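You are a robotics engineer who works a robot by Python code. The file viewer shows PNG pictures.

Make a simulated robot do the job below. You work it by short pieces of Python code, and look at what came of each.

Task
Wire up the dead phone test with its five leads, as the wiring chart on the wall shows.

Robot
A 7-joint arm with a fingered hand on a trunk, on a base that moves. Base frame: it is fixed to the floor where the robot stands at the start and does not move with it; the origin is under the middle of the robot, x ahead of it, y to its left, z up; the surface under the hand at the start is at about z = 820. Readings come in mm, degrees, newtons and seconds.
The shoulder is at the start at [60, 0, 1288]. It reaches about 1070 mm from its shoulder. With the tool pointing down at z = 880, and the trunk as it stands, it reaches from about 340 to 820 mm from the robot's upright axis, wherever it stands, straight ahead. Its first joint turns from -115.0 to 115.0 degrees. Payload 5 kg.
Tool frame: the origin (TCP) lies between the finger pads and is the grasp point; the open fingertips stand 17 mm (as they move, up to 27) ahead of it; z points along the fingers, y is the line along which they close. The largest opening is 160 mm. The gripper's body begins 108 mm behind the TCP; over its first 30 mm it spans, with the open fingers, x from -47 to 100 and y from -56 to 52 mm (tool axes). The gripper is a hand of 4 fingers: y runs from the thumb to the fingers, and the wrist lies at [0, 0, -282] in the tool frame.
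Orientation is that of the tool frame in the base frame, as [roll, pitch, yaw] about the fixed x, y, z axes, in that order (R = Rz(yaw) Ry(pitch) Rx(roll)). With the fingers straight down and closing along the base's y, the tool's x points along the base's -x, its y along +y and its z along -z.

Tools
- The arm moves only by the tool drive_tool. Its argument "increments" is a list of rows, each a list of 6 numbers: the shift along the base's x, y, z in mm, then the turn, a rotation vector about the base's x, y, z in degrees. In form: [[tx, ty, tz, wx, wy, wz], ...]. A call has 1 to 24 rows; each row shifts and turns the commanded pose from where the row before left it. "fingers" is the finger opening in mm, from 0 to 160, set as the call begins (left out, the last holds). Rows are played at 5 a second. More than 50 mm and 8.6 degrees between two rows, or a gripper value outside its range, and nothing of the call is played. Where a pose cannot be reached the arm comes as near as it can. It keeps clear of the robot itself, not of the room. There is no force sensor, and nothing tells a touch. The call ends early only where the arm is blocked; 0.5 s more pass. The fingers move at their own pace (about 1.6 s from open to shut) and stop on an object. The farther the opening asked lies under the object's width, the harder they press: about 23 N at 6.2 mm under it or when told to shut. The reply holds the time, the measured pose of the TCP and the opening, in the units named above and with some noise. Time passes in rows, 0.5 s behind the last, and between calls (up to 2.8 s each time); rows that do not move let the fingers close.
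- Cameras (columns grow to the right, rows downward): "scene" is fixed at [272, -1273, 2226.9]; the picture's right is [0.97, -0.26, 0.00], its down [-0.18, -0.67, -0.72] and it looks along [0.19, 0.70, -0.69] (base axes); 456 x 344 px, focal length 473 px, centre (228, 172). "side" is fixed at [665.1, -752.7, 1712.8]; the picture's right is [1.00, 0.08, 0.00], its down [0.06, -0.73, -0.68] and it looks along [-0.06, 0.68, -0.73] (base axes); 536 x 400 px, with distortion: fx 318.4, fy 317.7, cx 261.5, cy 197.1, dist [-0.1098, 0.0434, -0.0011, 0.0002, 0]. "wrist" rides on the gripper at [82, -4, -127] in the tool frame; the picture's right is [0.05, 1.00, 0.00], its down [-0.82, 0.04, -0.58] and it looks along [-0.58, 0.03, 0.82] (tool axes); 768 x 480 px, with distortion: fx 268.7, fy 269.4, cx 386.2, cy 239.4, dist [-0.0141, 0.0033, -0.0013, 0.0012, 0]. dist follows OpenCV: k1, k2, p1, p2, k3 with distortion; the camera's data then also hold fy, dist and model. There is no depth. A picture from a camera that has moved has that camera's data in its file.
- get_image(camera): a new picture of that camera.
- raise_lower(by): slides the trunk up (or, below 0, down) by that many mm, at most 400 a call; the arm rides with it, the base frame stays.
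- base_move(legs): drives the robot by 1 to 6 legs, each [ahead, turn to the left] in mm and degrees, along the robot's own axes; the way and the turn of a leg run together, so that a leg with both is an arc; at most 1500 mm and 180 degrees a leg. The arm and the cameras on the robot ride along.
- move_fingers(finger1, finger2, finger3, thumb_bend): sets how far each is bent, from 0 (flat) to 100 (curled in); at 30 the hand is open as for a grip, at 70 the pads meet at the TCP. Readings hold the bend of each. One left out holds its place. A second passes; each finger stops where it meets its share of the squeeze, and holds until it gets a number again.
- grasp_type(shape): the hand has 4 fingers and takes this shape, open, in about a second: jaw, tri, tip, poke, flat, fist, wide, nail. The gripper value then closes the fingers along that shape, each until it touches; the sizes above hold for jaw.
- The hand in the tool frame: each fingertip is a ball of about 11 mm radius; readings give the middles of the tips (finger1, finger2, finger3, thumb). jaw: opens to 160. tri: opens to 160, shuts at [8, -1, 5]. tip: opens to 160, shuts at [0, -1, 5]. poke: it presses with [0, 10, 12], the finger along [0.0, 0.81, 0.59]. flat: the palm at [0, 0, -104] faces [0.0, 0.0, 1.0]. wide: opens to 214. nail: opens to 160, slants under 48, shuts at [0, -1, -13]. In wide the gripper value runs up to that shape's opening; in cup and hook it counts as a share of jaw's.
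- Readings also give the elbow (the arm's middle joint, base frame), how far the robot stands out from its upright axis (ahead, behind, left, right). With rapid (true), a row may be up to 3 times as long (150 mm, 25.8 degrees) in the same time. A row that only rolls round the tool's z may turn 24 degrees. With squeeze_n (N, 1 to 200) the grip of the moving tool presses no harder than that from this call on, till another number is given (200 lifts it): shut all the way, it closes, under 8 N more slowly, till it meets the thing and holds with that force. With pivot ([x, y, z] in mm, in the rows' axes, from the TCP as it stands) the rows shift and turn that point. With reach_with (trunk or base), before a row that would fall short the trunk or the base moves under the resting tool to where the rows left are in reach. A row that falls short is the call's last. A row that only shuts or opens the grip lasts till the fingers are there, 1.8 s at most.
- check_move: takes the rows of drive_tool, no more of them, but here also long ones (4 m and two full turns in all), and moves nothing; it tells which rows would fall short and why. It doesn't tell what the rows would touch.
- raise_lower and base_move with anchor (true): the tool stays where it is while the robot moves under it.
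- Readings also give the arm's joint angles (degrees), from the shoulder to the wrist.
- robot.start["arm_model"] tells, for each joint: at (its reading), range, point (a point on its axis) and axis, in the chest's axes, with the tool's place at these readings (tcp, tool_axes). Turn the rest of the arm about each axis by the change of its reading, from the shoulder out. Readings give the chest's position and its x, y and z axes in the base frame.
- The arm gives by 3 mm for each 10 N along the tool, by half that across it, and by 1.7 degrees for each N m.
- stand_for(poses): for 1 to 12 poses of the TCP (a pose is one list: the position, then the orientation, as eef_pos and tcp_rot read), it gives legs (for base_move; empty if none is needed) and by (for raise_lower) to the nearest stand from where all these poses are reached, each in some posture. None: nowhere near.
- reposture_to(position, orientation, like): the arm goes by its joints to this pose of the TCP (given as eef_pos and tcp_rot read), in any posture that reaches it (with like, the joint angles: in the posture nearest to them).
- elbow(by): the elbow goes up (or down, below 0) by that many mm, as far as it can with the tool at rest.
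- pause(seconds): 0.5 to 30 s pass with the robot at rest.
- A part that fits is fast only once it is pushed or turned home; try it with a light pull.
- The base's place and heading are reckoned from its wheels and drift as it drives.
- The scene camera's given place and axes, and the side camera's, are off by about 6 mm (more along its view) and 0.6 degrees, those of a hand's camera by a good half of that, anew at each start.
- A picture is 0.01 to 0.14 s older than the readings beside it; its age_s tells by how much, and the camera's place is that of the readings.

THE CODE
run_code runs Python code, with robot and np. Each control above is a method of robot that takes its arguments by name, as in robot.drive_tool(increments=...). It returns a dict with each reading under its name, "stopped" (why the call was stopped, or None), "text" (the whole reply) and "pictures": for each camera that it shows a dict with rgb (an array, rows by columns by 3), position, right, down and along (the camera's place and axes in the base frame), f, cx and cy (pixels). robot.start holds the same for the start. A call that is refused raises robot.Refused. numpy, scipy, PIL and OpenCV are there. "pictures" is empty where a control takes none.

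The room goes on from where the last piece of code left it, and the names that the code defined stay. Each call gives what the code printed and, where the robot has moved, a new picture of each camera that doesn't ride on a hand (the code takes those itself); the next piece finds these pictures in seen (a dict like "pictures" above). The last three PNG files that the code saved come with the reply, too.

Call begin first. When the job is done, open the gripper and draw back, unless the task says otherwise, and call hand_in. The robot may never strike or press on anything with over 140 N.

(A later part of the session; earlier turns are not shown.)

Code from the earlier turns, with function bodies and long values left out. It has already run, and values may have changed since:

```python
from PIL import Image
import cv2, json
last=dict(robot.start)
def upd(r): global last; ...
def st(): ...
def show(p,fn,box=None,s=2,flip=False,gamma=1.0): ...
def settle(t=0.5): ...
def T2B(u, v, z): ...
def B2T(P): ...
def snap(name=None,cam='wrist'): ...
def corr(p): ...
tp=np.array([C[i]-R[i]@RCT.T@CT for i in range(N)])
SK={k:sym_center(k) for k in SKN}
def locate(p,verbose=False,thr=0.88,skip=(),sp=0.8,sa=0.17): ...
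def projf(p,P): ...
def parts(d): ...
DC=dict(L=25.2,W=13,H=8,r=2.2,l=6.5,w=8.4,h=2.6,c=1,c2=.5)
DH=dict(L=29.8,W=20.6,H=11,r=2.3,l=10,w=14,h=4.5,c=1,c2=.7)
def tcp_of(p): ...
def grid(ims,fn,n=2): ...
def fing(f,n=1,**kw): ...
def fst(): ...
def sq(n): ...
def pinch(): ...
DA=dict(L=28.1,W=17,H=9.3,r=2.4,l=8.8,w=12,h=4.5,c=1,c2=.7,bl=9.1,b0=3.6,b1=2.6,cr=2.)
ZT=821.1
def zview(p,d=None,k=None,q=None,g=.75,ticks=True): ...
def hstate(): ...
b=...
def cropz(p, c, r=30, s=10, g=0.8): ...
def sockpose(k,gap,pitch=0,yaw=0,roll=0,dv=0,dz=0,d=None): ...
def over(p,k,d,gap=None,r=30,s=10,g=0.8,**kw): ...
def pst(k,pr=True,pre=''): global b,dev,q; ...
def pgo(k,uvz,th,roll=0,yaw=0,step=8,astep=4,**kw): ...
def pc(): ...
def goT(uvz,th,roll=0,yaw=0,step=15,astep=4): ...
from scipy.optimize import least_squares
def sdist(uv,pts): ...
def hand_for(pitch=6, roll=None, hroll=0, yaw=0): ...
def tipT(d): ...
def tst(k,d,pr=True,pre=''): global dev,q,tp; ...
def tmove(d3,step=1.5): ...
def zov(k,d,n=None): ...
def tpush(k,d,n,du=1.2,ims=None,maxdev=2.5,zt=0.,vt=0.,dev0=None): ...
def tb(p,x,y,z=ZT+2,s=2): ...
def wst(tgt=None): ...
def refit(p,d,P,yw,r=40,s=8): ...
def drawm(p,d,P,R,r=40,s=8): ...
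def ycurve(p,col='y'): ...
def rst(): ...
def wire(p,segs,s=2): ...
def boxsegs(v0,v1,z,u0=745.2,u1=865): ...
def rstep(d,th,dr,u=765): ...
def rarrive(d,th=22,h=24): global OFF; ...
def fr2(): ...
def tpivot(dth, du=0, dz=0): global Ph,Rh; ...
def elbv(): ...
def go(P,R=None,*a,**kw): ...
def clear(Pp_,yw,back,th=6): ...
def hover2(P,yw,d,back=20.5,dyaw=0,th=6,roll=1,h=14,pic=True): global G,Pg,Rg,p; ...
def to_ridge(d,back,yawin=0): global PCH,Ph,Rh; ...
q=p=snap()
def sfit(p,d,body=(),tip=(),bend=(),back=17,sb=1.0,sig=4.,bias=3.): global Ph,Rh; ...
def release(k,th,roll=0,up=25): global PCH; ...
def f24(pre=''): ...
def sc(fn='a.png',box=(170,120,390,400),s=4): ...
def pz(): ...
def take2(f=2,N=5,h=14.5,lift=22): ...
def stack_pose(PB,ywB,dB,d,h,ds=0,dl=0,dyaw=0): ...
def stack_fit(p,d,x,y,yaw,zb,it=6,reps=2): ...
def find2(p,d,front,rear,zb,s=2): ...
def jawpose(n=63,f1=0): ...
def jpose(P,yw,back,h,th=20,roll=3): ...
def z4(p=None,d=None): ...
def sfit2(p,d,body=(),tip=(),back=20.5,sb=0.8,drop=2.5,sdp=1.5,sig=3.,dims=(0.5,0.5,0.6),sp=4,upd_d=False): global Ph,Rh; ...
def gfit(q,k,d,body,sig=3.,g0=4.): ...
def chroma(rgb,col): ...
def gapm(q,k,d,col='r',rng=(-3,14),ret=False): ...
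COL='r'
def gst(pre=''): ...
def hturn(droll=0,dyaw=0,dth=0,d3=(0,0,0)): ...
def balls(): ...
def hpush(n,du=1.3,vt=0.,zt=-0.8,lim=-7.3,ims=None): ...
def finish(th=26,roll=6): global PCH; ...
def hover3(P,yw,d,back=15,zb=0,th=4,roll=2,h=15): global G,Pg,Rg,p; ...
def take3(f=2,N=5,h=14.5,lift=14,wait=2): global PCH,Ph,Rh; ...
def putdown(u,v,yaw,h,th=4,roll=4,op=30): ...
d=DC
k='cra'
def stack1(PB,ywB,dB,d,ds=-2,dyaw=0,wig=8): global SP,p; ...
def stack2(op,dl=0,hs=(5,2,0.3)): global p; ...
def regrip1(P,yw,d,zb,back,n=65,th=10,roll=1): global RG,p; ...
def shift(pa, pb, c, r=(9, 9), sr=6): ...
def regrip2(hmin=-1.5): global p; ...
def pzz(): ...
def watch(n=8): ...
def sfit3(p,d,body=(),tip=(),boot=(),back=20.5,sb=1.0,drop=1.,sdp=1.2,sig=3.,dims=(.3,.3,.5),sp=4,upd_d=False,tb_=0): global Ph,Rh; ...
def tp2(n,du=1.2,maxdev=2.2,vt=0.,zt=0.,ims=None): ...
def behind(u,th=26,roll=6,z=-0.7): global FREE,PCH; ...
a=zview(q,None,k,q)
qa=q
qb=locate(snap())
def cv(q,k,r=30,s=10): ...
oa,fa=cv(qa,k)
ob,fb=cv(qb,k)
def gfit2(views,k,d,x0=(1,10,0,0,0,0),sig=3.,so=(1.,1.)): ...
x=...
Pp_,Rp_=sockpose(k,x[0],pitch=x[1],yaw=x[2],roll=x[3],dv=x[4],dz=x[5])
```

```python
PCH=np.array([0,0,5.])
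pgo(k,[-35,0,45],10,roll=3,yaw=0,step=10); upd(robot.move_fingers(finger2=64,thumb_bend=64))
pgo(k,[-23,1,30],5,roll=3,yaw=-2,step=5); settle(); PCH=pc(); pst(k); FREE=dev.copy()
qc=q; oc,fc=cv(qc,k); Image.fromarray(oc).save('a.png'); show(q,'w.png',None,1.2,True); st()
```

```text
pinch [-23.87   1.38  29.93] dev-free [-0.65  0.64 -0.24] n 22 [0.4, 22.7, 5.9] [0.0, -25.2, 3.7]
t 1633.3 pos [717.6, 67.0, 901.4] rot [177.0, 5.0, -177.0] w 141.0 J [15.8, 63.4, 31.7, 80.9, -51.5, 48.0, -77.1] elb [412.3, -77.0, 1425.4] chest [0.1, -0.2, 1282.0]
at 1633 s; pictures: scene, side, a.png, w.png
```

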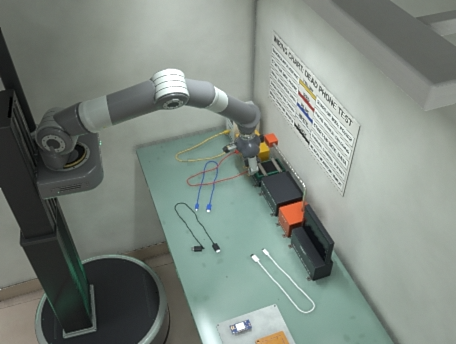

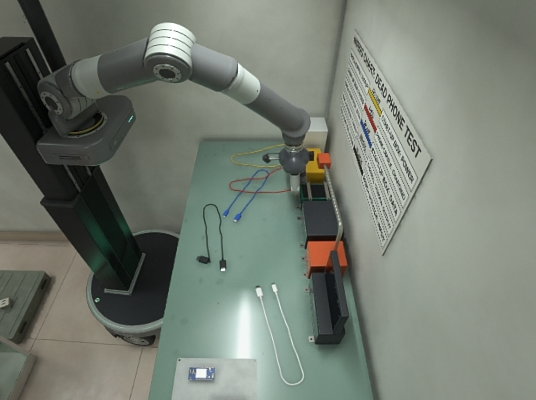

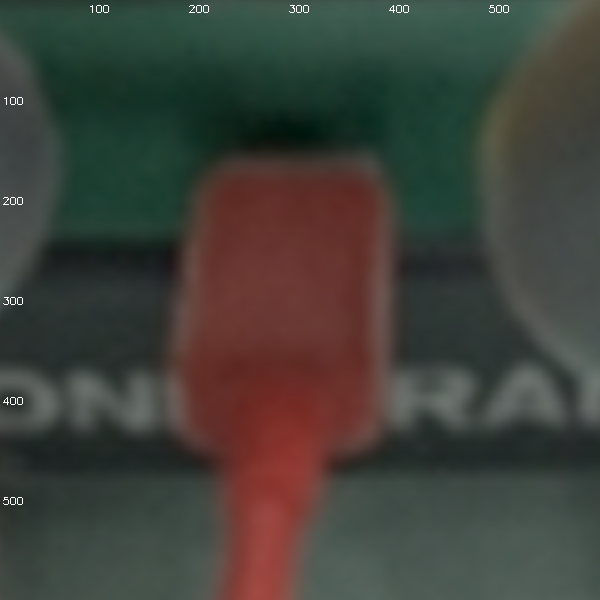

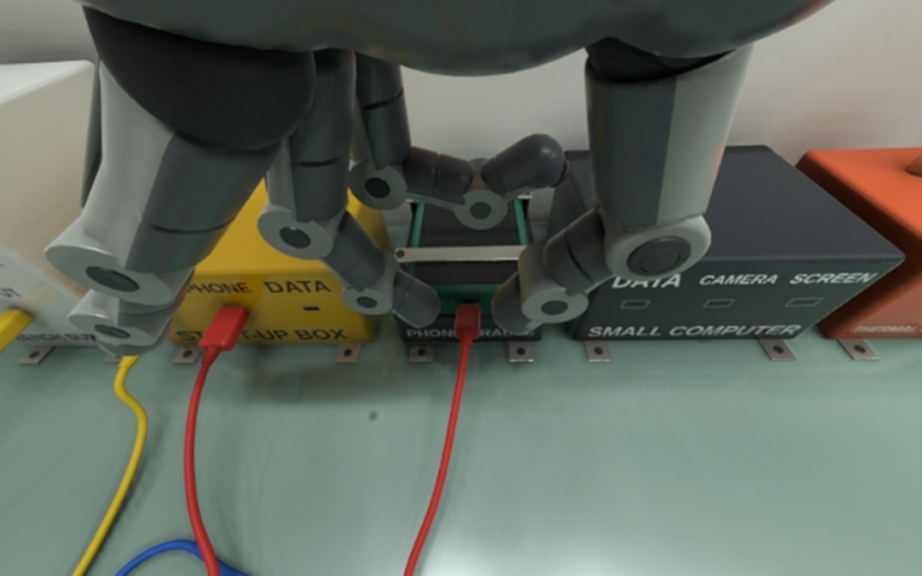

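```python
VA=(qa,fa,[(260,177),(340,173),(377,183),(391,230),(382,300),(345,350),(195,355),(163,290),(200,205)]);VB=(qb,fb,[(200,200),(280,177),(305,173),(360,200),(412,237),(405,295),(300,342),(230,365),(130,225)])
x=gfit2([VA,VB,(qc,fc,[(250,156),(350,155),(207,168),(385,172),(190,240),(174,360),(396,240),(392,370),(190,440),(360,448)])],k,d)
Pp_,Rp_=sockpose(k,x[0],pitch=x[1],yaw=x[2],roll=x[3],dv=x[4],dz=x[5])
for s_ in (6.5,0,-19.5,-24.5): print(s_,(np.array(B2T(Pp_+Rp_[:,0]*s_))-SK[k]).round(1))
tg=np.array(B2T(Pp_-Rp_[:,0]*19.5))-SK[k]
pgo(k,tg+[0,0,6],5,roll=3,yaw=-2,step=4); settle(); pst(k); FREE=dev.copy()
def pservo(tgt,n=4,tol=.4):
    for i in range(n):
        pst(k,pr=False); e=np.array(tgt)-b
        if np.abs(e).max()<tol: break
        tmove(np.clip(e*.8,-6,6))
    pst(k,pr=False); print('at',b.round(1))
pservo(tg+[0,0,-0.3]); ims=[z4(q)]
upd(robot.move_fingers(finger2=66,thumb_bend=66)); f24(); PCH=pc(); pservo(tg+[0,0,-0.3]); balls(); ims.append(z4(q))
Image.fromarray(np.hstack(ims)).save('a.png')
```

```text
gap,pitch,yaw,roll,dv,dz,dW,dH,dL [ 4.25 20.75 -2.24 -1.12  0.03  1.82  0.67  0.33  0.45] sd [0.24 0.78 0.53 1.   0.15 0.27 0.14 0.26 0.39] res [-0.  0. -2.  0.  0. -2. -2.  3. -2.  1.  1.  1. -2. -5.  1.  3.  0. -3.  3.  4.  0. -1.  0. -0.  3.  1.  1.  1.]
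6.5 [ 2.1 -0.1  1. ]
0 [-4.   0.2  3.3]
-19.5 [-22.2   0.9  10.2]
-24.5 [-26.9   1.1  12. ]
go err [ 4.11  0.63 -0.08] [-0.01 -0.01  0.26]
 pinch [-21.99   0.75  15.66] dev-free [ 0.2  -0.14 -0.58] n 20 [0.4, 22.7, 5.9] [0.0, -25.2, 3.7]
go err [4.98 2.02 1.09] [-0.01 -0.01  0.26]
go err [4.26 1.1  0.83] [-0.01 -0.01  0.26]
go err [4.71 1.71 1.06] [-0.01 -0.01  0.26]
at [-22.2   1.2  10.3]
 1639.2 [0.0, 66.0, 100.0, 66.0] [-0.2 19.5  5.2] [  0.2 -20.6   4.4] gap 16.1
go err [4.41 0.84 0.26] [-0.01 -0.01  0.26]
at [-22.3   0.6  10.1]
   balls [array([-21.6,  19.6,  10.7]), array([-23.2, -20.4,   9.3])]
at 1640 s; pictures: scene, side, a.png
```

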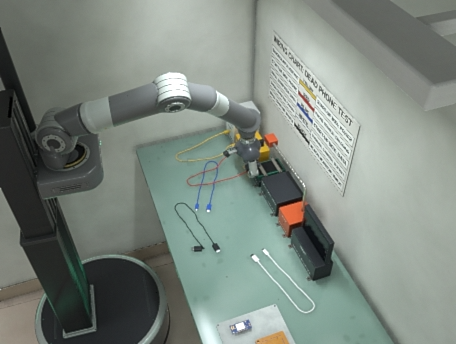

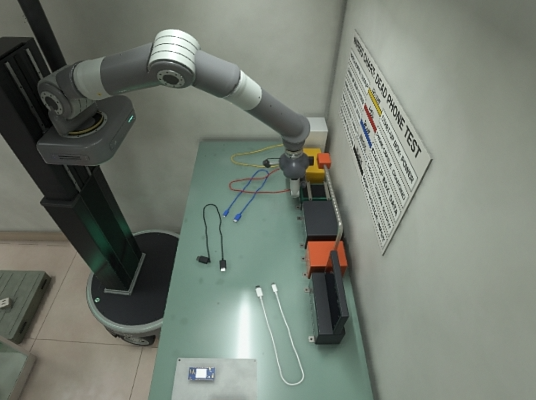

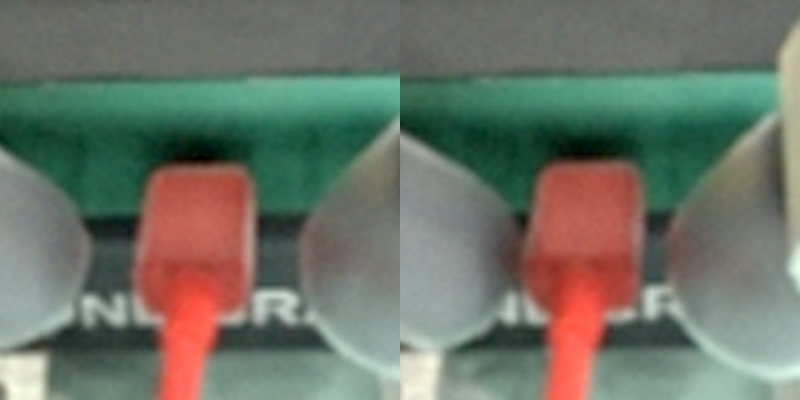

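```python
DC.update(W=13.3,H=7.6,L=24.7)
tmove([0,1.2,0]); ims=[z4()]
upd(robot.move_fingers(finger2=68,thumb_bend=68)); watch(3); PCH=pc(); pst(k); balls(); ims.append(z4(q))
Image.fromarray(np.hstack(ims)).save('a.png')
```

```text
go err [ 4.12 -1.25  0.66] [-0.01 -0.01  0.26]
(14.8 6.5|-15.6 4.5) (14.8 6.5|-15.6 4.5) (14.8 6.5|-15.6 4.5) [0.0, 68.0, 100.0, 68.0]
 pinch [-22.65   2.04   9.01] dev-free [ 0.61 -0.2   0.43] n 16 [-0.1, 14.8, 6.5] [0.1, -15.6, 4.5]
   balls [array([-22.1,  16.3,   8.8]), array([-23.3, -14.2,   9.1])]
at 1644 s; pictures: scene, side, a.png
```

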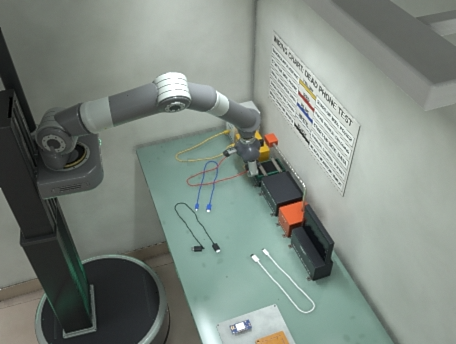

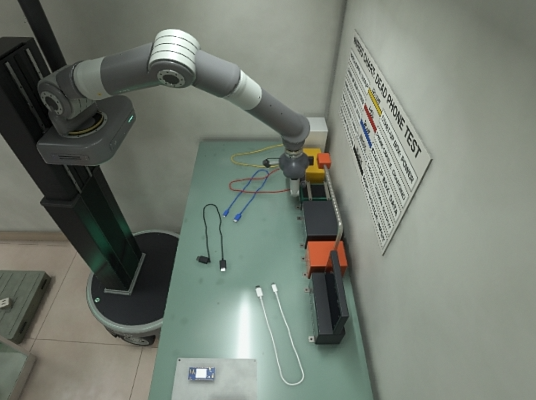

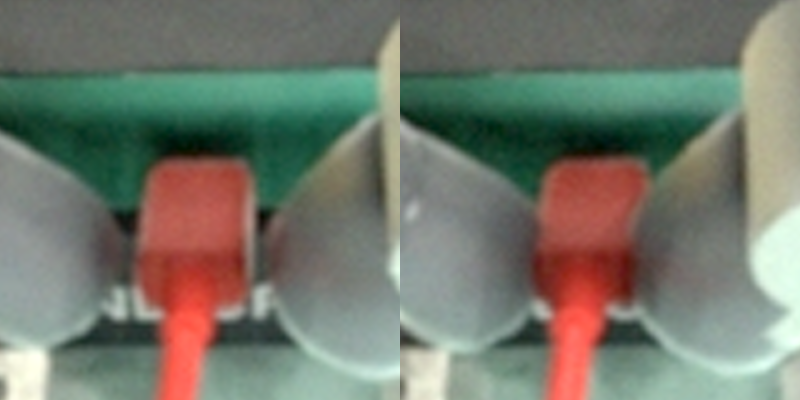

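```python
P_,R_=tcp_of(q); Pp_,Rp_=sockpose(k,4.25,pitch=20.75,yaw=-3.2,roll=-1.1,dv=0.1,dz=1.8)
Ph=R_.T@(Pp_-P_); Rh=R_.T@Rp_; hstate(); tst(k,d); dev0=dev.copy(); ims=[zview(q,d,k,q,ticks=False)[100:750,100:650]]
for i,(pit,zt) in enumerate([(-14,.7),(-7,.35),(0,0)]):
    RI=hand_for(pitch=pit,roll=0,yaw=-2+i)
    go(T2B(*(SK[k]+np.array([2.2,0,zt])-dev0))-RI@tipT(d),RI,step=1.5,astep=1.5); settle(); tst(k,d); ims.append(zview(q,d,k,q,ticks=False)[100:750,100:650])
Image.fromarray(cv2.resize(np.hstack(ims),None,fx=.7,fy=.7,interpolation=cv2.INTER_AREA)).save('a.png')
```

```text
shoulder rel pinch [19.55 -0.7   1.29] hand tilt,roll,yaw rel plug [25.77  3.51  2.58]
 tip [ 2.1  -0.02  1.  ] dev [4.06 0.57 0.93] rpy [-1.1 20.8 -3.2] f3 30.2 n 16 [-0.1, 14.8, 6.5] [0.1, -15.6, 4.5]
go err [ 4.68  0.09 -0.59] [-0.01 -0.08  0.18]
 tip [ 1.69 -0.2   0.72] dev [3.56 0.36 0.95] rpy [ 0.2 14.2 -1.7] f3 29.7 n 16 [-0.7, 15.5, 5.8] [0.1, -15.6, 4.5]
 tip [1.56 0.08 0.4 ] dev [3.42 0.65 0.98] rpy [ 0.1  7.2 -0.3] f3 29.4 n 16 [-0.7, 15.5, 5.8] [0.1, -15.6, 4.5]
 tip [ 1.41 -0.43 -0.71] dev [3.27 0.13 0.22] rpy [0.  0.3 0.2] f3 28.8 n 15 [-0.7, 15.5, 5.8] [0.1, -15.6, 4.5]
at 1650 s; pictures: scene, side, a.png
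```

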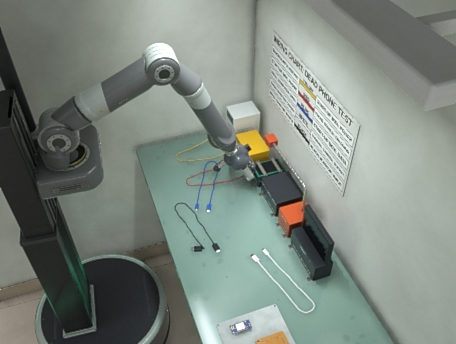

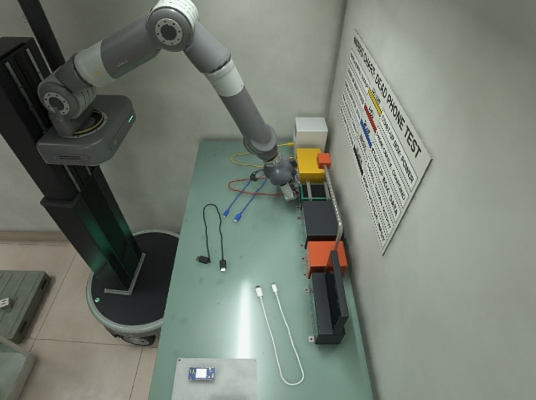

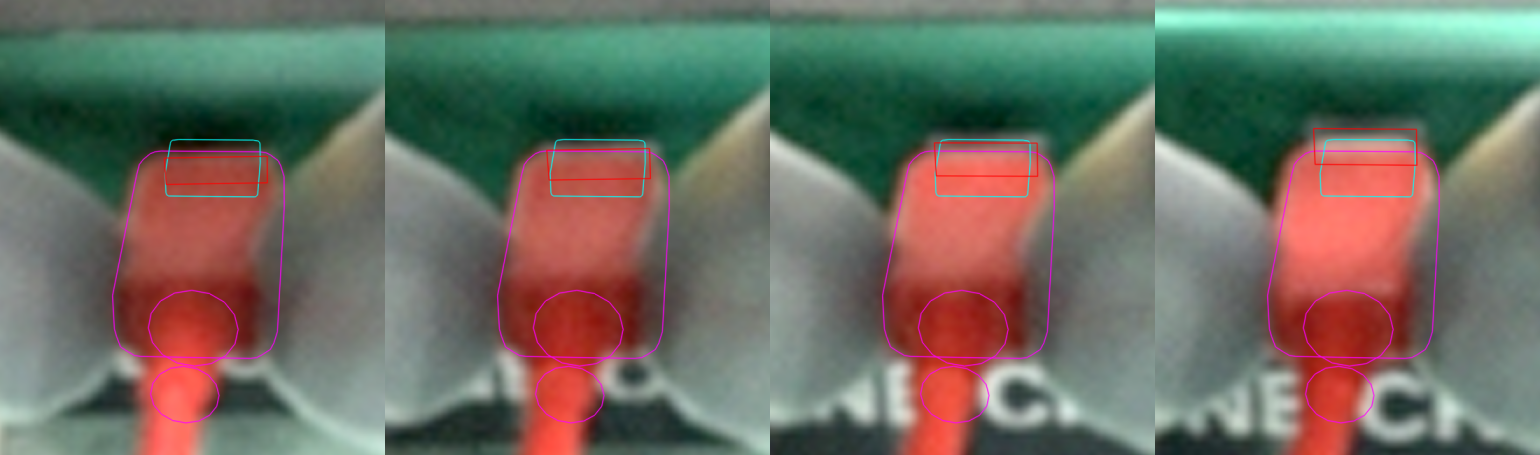

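```python
def tp2(n,du=1.2,maxdev=2.2,vt=0.,zt=0.,ims=None):
    for i in range(n):
        t0=tp[0]
        tmove([du,np.clip(0.6*(vt-tp[1]),-.4,.4),np.clip(0.6*(zt-tp[2]),-.4,.4)]); tst(k,d,pr=False); f=np.array(last['fingertips'])
        print('tip',tp.round(1),'dev',(dev-dev0).round(1),'gap',gapm(q,k,d,COL),'y',f[1,1],f[3,1],'z',f[1,2],f[3,2],q['nloc'])
        if ims is not None: ims.append(cv2.resize(zview(q,d,k,q,ticks=False)[100:750,100:650],None,fx=.48,fy=.48,interpolation=cv2.INTER_AREA))
        if dev[0]-dev0[0]<-maxdev or tp[0]-t0>2.5: break
ims=[]; dev0=np.array([3.0,0.4,0.6])
tp2(6,ims=ims,vt=0,zt=-0.2,maxdev=5.5); grid(ims,'a.png',6)
```

```text
tip [ 2.  -0.7 -0.9] dev [-0.4 -0.8 -0.9] gap 7.2 y 15.5 -15.6 z 5.8 4.5 16
tip [ 2.3  0.1 -0.2] dev [-1.2 -0.4 -0.6] gap 6.08 y 15.5 -16.8 z 5.8 3.5 16
tip [ 3.1 -0.3 -0.4] dev [-1.6 -0.7 -0.8] gap 6.04 y 15.5 -16.8 z 5.8 3.5 17
go err [4.6  0.26 0.45] [-0.02  0.22  0.01]
tip [6.7 0.8 0.6] dev [0.8 0.2 0.1] gap 2.56 y 11.2 -13.3 z 5.1 2.8 18
at 1654 s; pictures: scene, side, a.png
```

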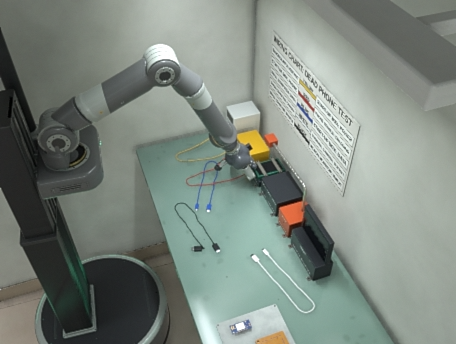

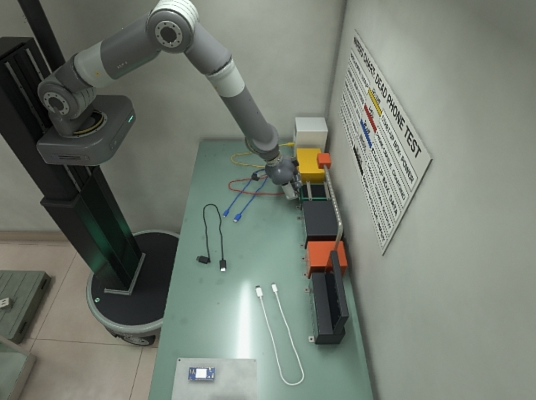

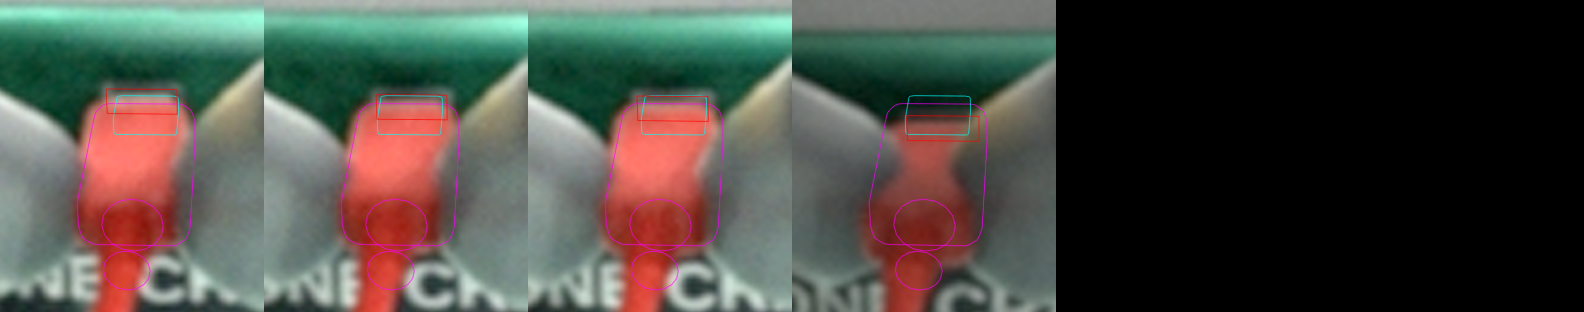

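```python
PCH=pc(); pst(k); balls(); f24()
Image.fromarray(np.hstack([zview(q),zview(q,None,k,q)])[100:]).save('b.png')
Image.fromarray(np.hstack([over(q,k,d,g_,r=25,s=9,g=.6) for g_ in (0,2,4)])).save('a.png')
```

```text
pinch [-20.02   0.62   0.81] dev-free [ 0.33 -0.13  0.35] n 18 [-0.3, 11.2, 5.1] [0.4, -13.3, 2.8]
   balls [array([-19.8,  11.9,   0.6]), array([-20.2, -12.7,   0.9])]
 1653.9 [0.0, 70.0, 100.0, 69.0] [-0.3 11.2  5.1] [  0.4 -13.3   2.8] gap 0.6
at 1654 s; pictures: b.png, a.png
```

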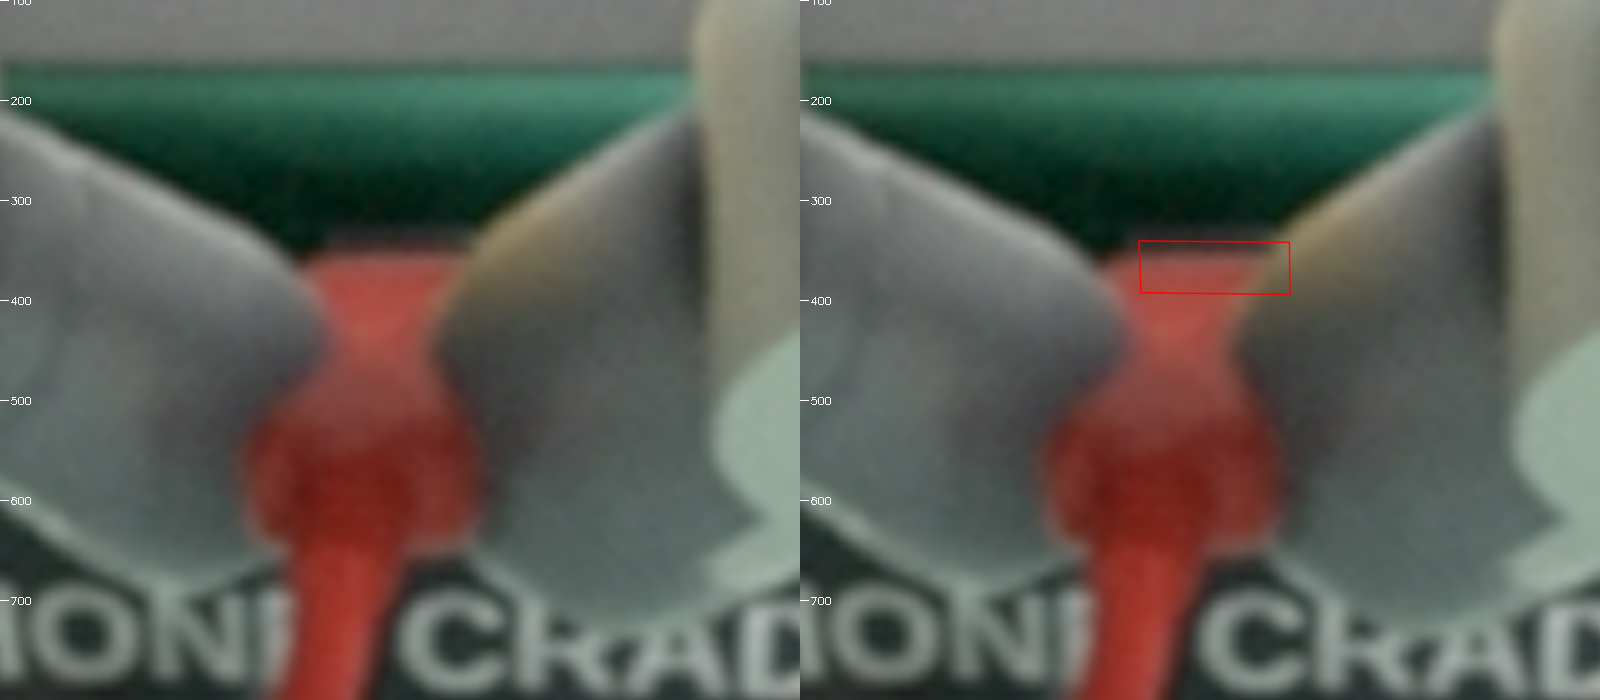

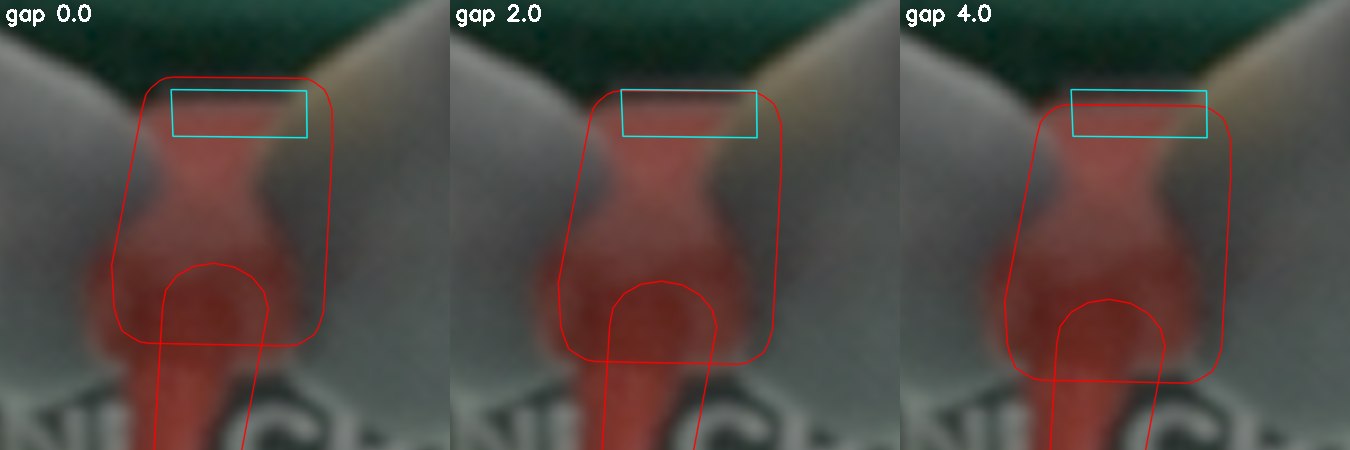

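```python
upd(robot.move_fingers(finger2=64,thumb_bend=64)); f24(); PCH=pc(); pst(k); qa=q; oa,fa=cv(qa,k)
FREE=dev.copy()
pgo(k,[-38,0,24],16,roll=4,step=6); settle(); pst(k); qc=q; oc,fc=cv(qc,k)
Image.fromarray(np.hstack([oa,oc])).save('a.png')
```

```text
1654.9 [0.0, 64.0, 100.0, 63.0] [ 0.2 23.2  6.1] [ -0.4 -24.9   5. ] gap 24.1
 pinch [-18.93   0.81  -0.65] dev-free [ 0.61 -0.26  0.25] n 17 [0.2, 23.2, 6.1] [-0.4, -24.9, 5.0]
go err [4.28 1.61 0.15] [-0.15 -0.05  0.2 ]
 pinch [-37.1    0.76  23.96] dev-free [ 0.9   0.76 -0.04] n 24 [0.2, 23.2, 6.1] [-0.4, -24.9, 5.0]
at 1657 s; pictures: scene, side, a.png
```

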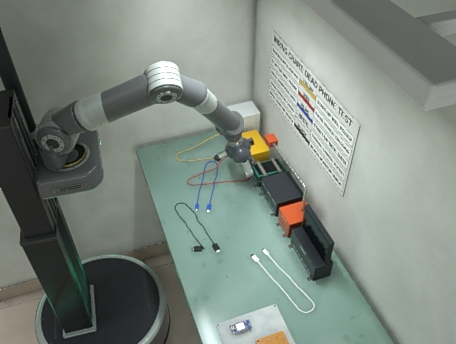

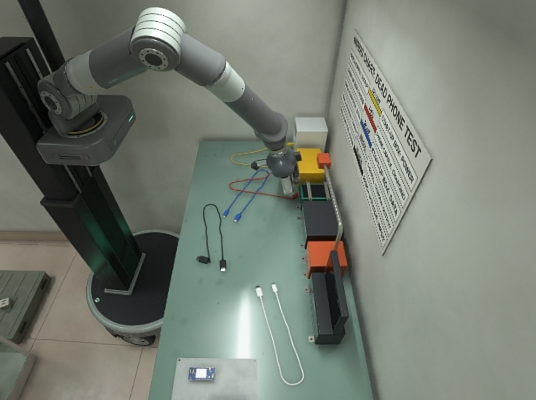

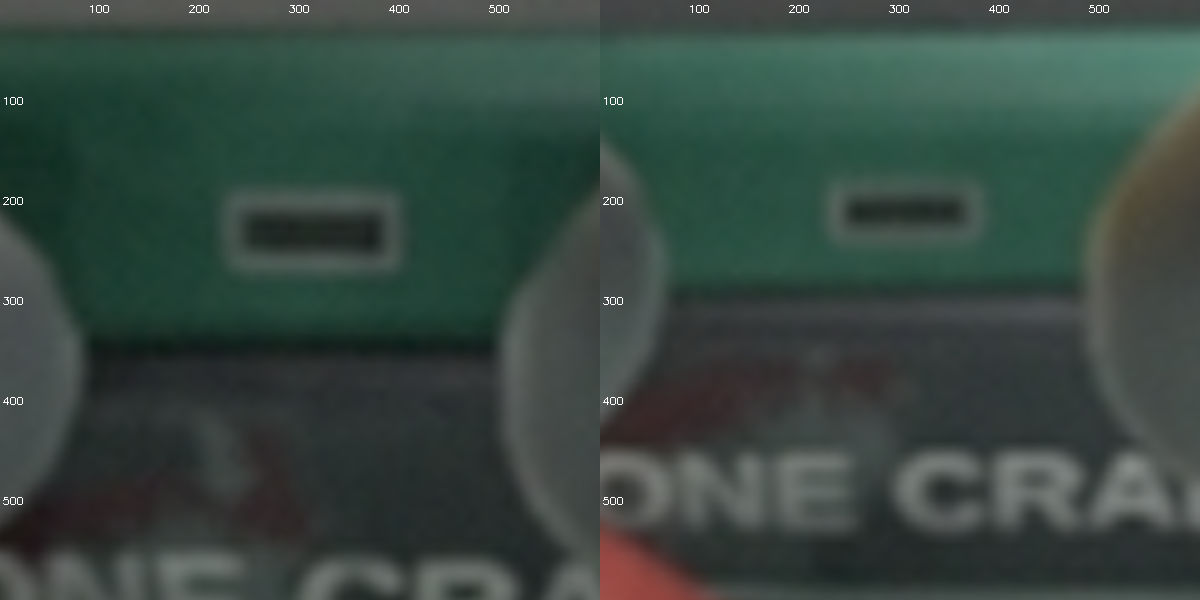

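```python
pgo(k,[-75,10,45],6,roll=2,step=10); settle(); q=locate(snap()); show(q,'w.png',None,2,True); sc(box=(200,110,340,240),s=5)
```

```text
go err [3.08 3.42 0.33] [ 0.2  -0.09  0.23]
at 1659 s; pictures: scene, side, w.png, a.png
```

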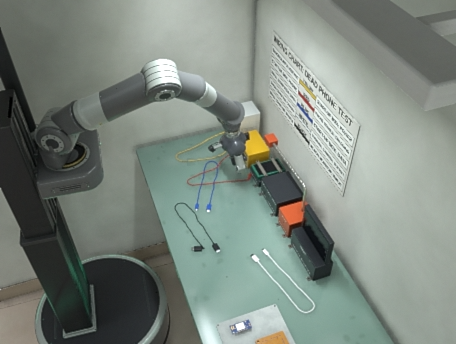

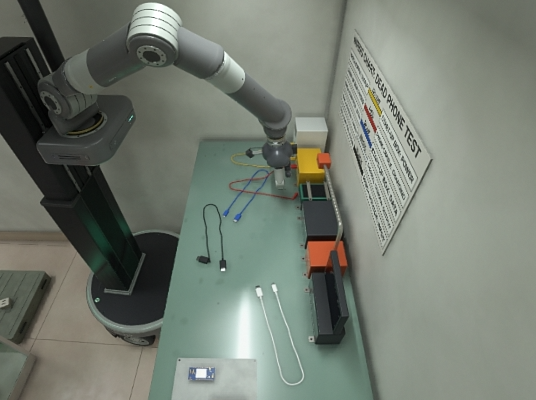

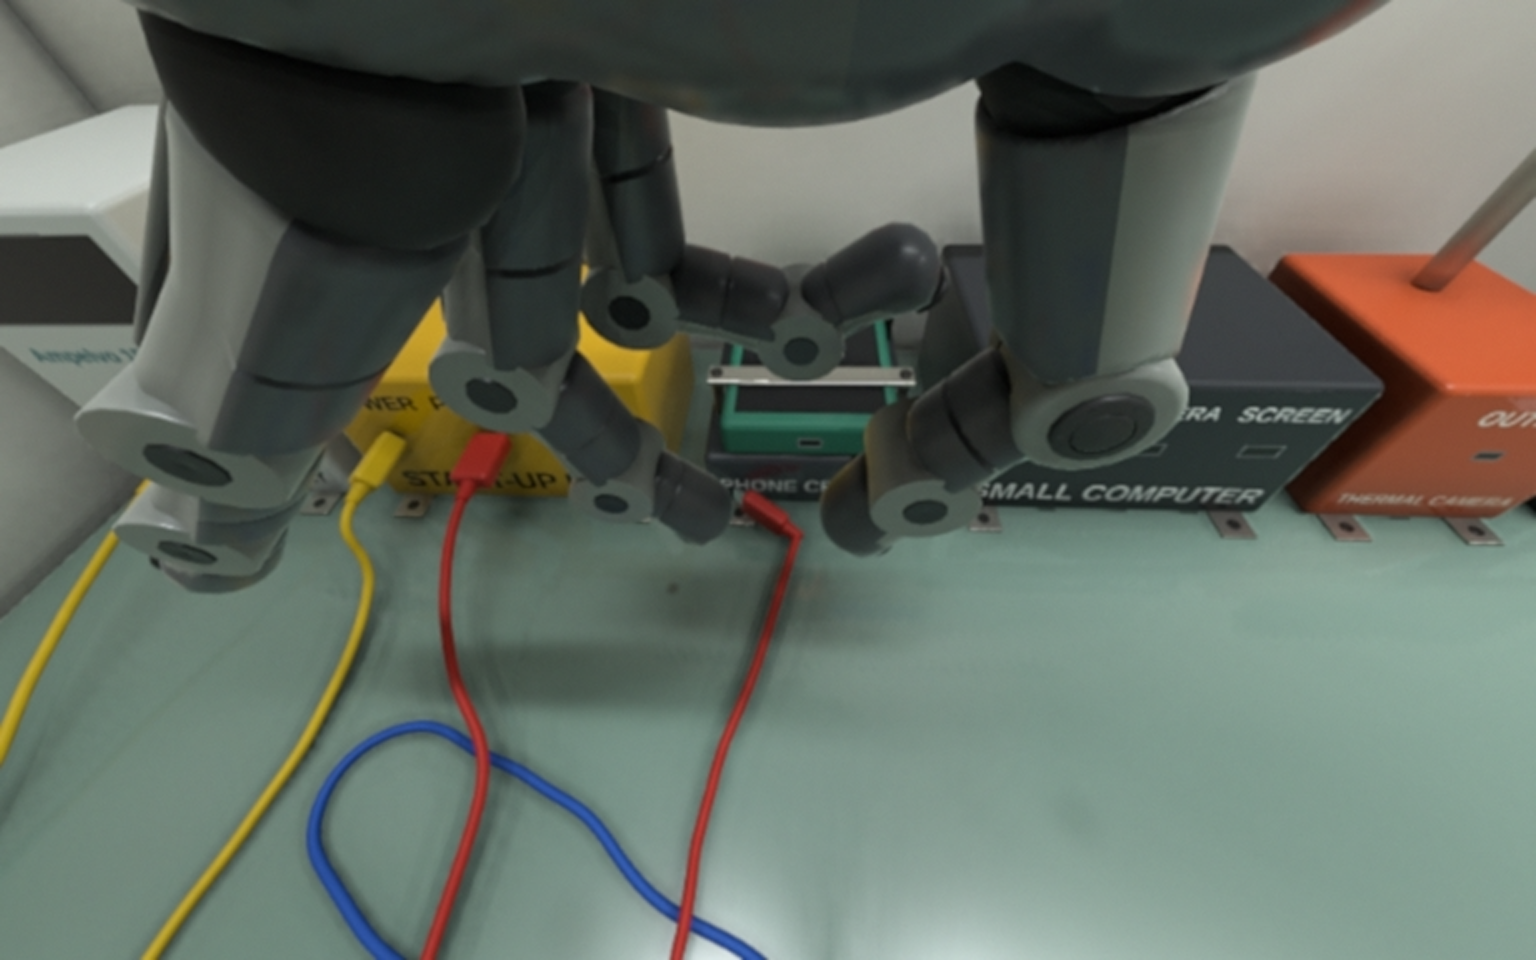

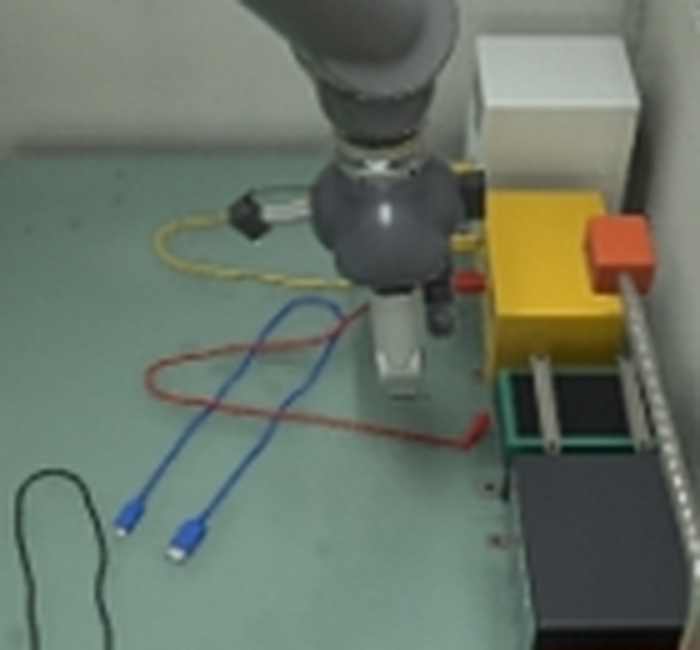

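```python
goT((600,40,930),4,0,-20,step=20); sq(200); upd(robot.grasp_type(shape='nail')); fing(22,n=2); PCH=pinch()
goT((470,85,890),2,2.5,-90,step=20,astep=6); settle(); st()
p=corr(snap()); show(p,'w.png',None,2,True)
```

```text
t 1668.6 pos [467.5, 126.7, 876.8] rot [177.2, 2.1, 95.4] w 22.0 J [-15.6, 44.0, 3.8, 124.3, -32.5, 12.5, 38.4] elb [343.3, 83.5, 1534.1] chest [1.5, 0.4, 1283.3]
at 1669 s; pictures: scene, side, w.png
```

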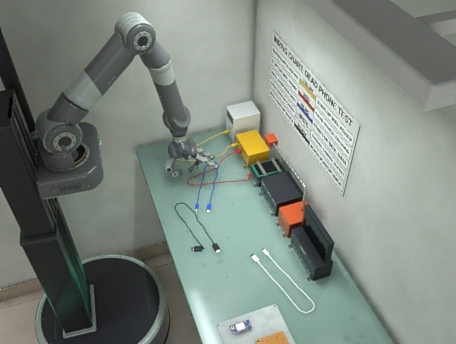

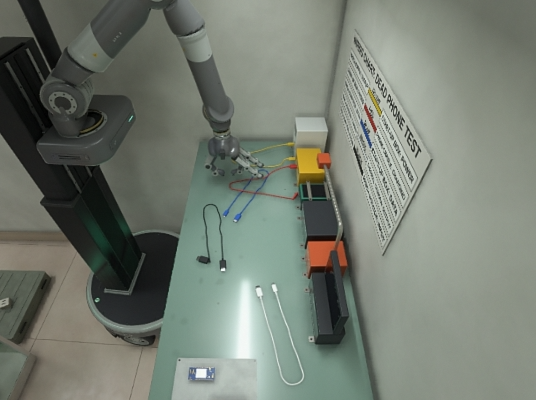

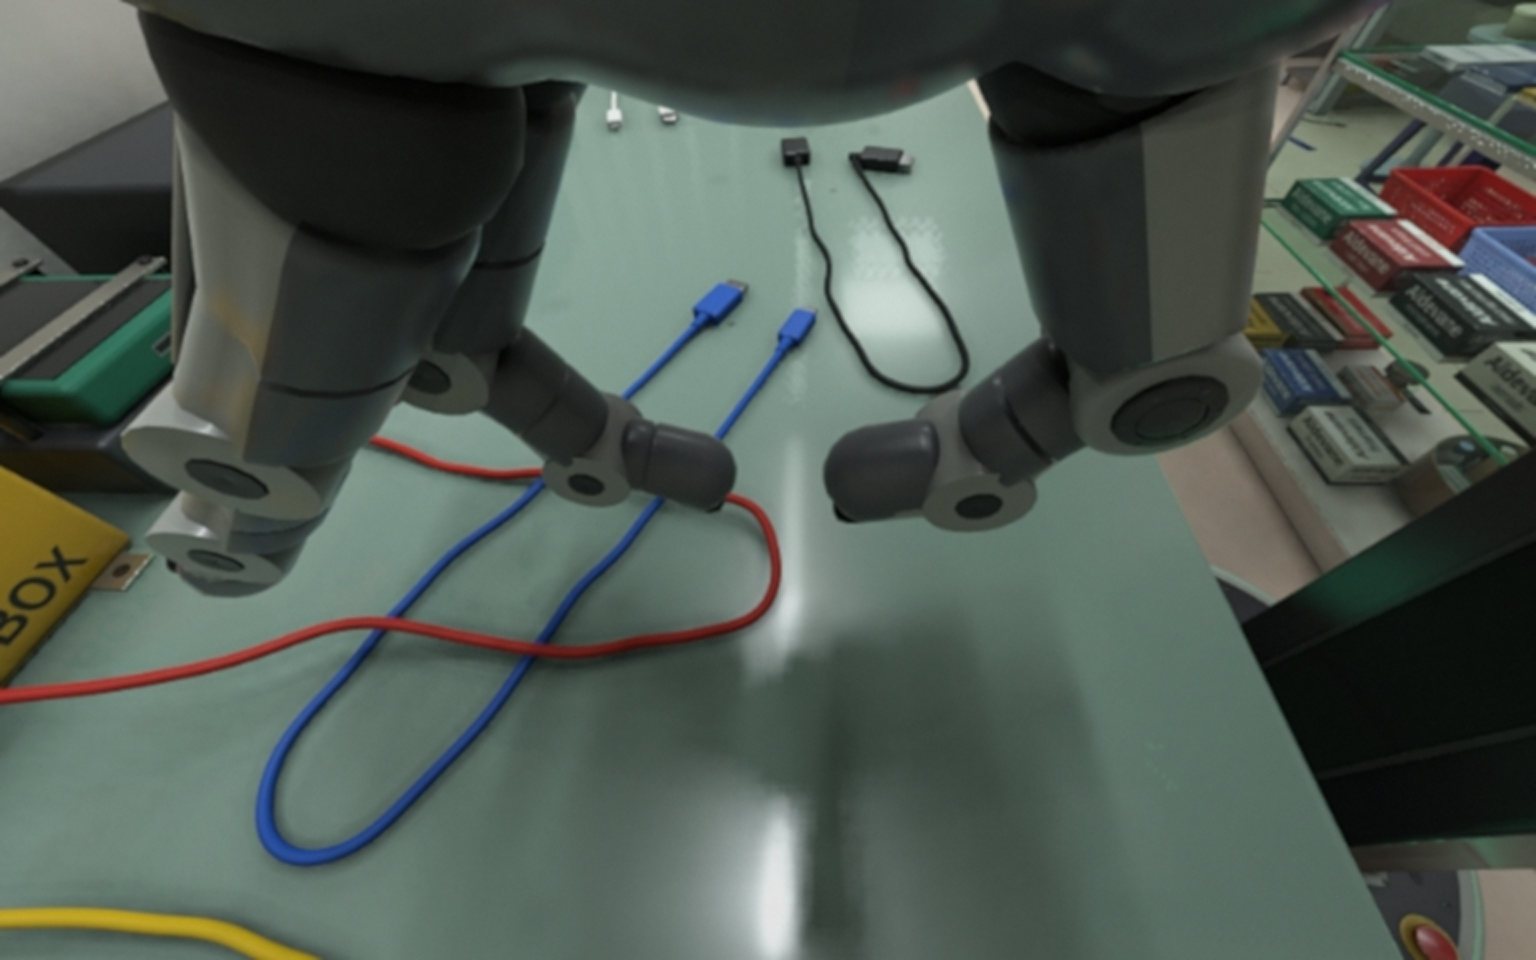

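```python
import inspect
p=corr(snap()); show(p,'w.png',None,2,True); st()
s=robot.get_image(camera='side')['pictures']['side']; show(s,'s.png',(130,60,430,300),4)
print(DA,DC,DH)
```

```text
t 1668.6 pos [467.5, 126.7, 876.8] rot [177.2, 2.1, 95.4] w 22.0 J [-15.6, 44.0, 3.8, 124.3, -32.5, 12.5, 38.4] elb [343.3, 83.5, 1534.1] chest [1.5, 0.4, 1283.3]
{'L': np.float64(27.83), 'W': np.float64(16.08), 'H': np.float64(8.6), 'r': 2.2, 'l': 8.8, 'w': 12, 'h': 4.5, 'c': 1, 'c2': 0.7, 'bl': 9.1, 'b0': 3.6, 'b1': 2.6, 'cr': 2.0} {'L': 24.7, 'W': 13.3, 'H': 7.6, 'r': 2.2, 'l': 6.5, 'w': 8.4, 'h': 2.6, 'c': 1, 'c2': 0.5, 'bl': 9.1, 'b0': 3.6, 'b1': 2.6, 'cr': 2.0} {'L': 29.8, 'W': 20.6, 'H': 11, 'r': 2.3, 'l': 10, 'w': 14, 'h': 4.5, 'c': 1, 'c2': 0.7, 'bl': 9.1, 'b0': 3.6, 'b1': 2.6, 'cr': 2.0}
at 1669 s; pictures: w.png, s.png
```

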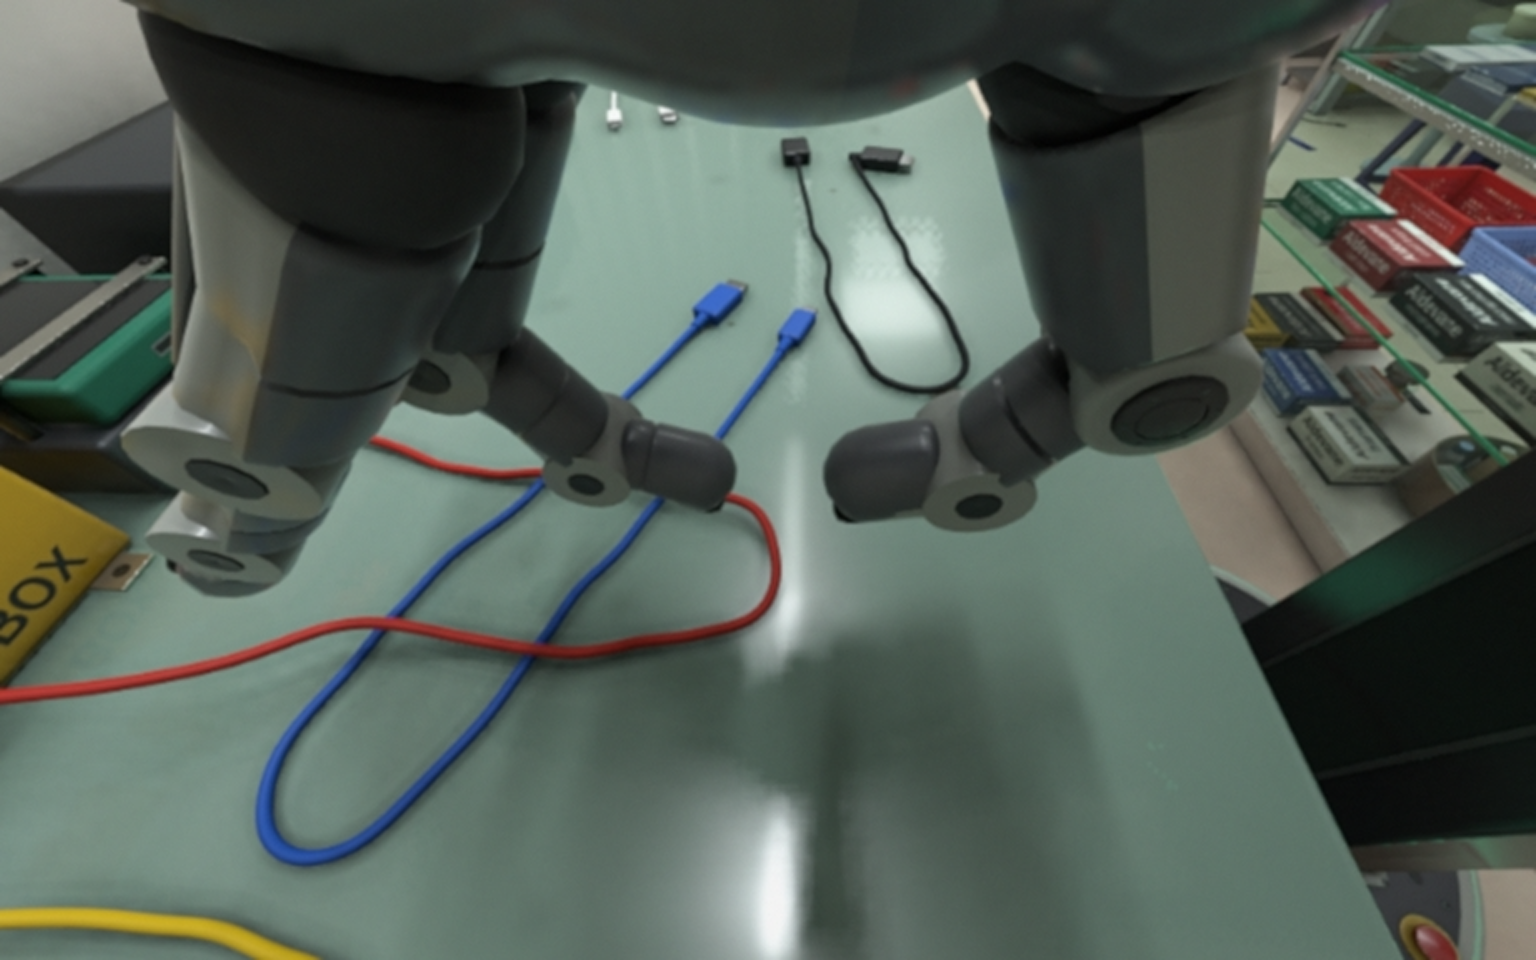

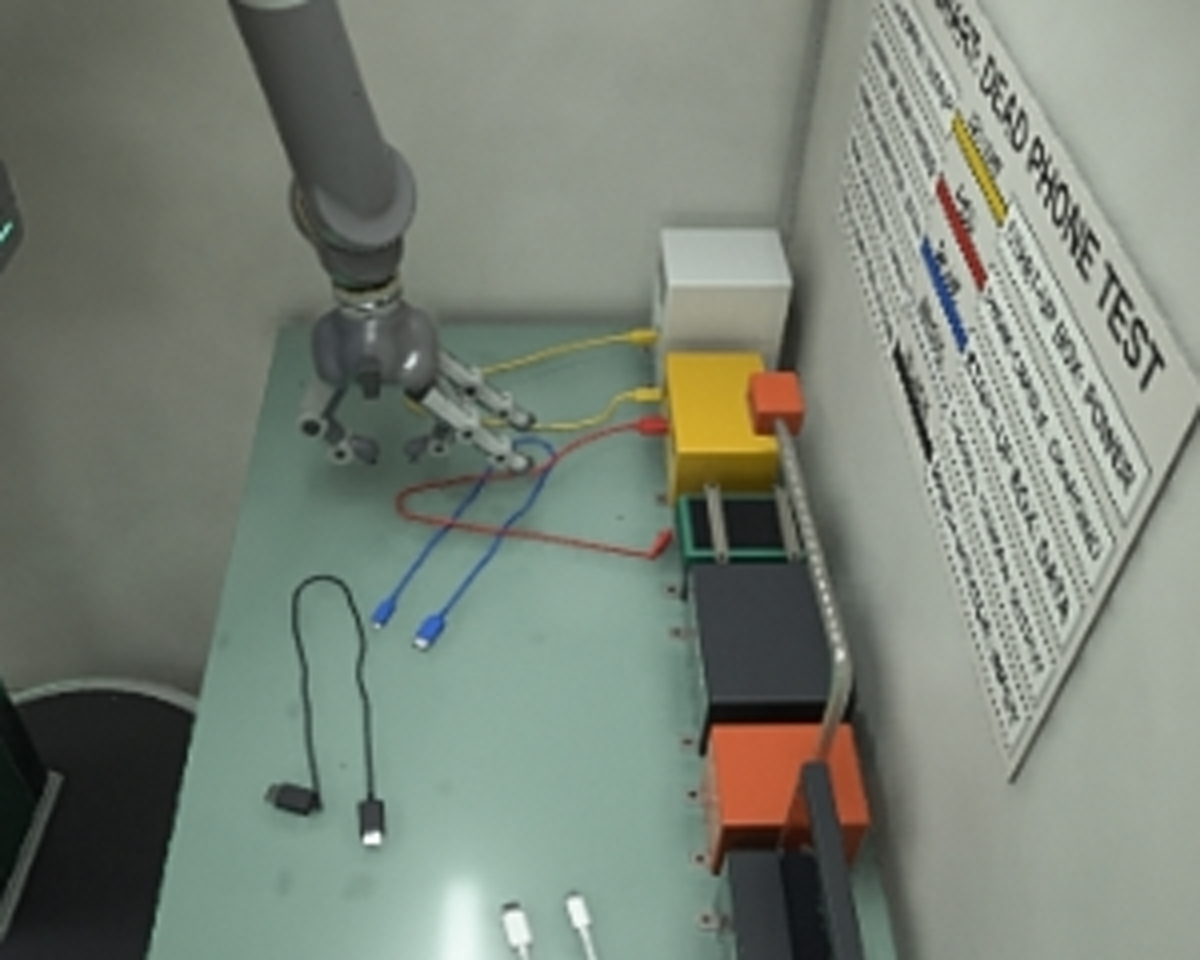

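```python
for xy in [(777,565),(735,497),(740,622),(600,650),(540,472),(380,440),(370,622)]: print(xy,tb(p,*xy))
```

```text
(777, 565) [477.  76. 823.]
(735, 497) [496.  46. 823.]
(740, 622) [489.  99. 823.]
(600, 650) [536. 110. 823.]
(540, 472) [581.  35. 823.]
(380, 440) [663.  17. 823.]
(370, 622) [622. 104. 823.]
at 1669 s; pictures: none, as the robot has not moved
```

```python
PCH=pinch()
goT((478,75,ZT+35),2,2.5,-90,step=10); settle(); p=corr(snap()); Pt,Rt=tcp_of(p); print(np.array(B2T(Pt+Rt@PCH)).round(1),pz())
goT((478,75,ZT+18),2,2.5,-90,step=5); settle(); e=pz()-18; print(e)
p=corr(snap()); show(p,'w.png',None,2,True); fst()
```

```text
go err [ 4.94  2.25 -1.65] [-0.07 -0.31  0.5 ]
[481.9  74.5 854.9] 33.54374331095198
-0.6562566890480639
  z [474.5, 116.8, 826.0] w 22.0 [1.0, 70.0, 2.0, 54.0] [[30.0, 124.5, -14.8], [-0.3, 20.6, -11.4], [-29.7, 122.7, -13.1], [0.1, -24.1, -13.6]]
at 1672 s; pictures: scene, side, w.png
```

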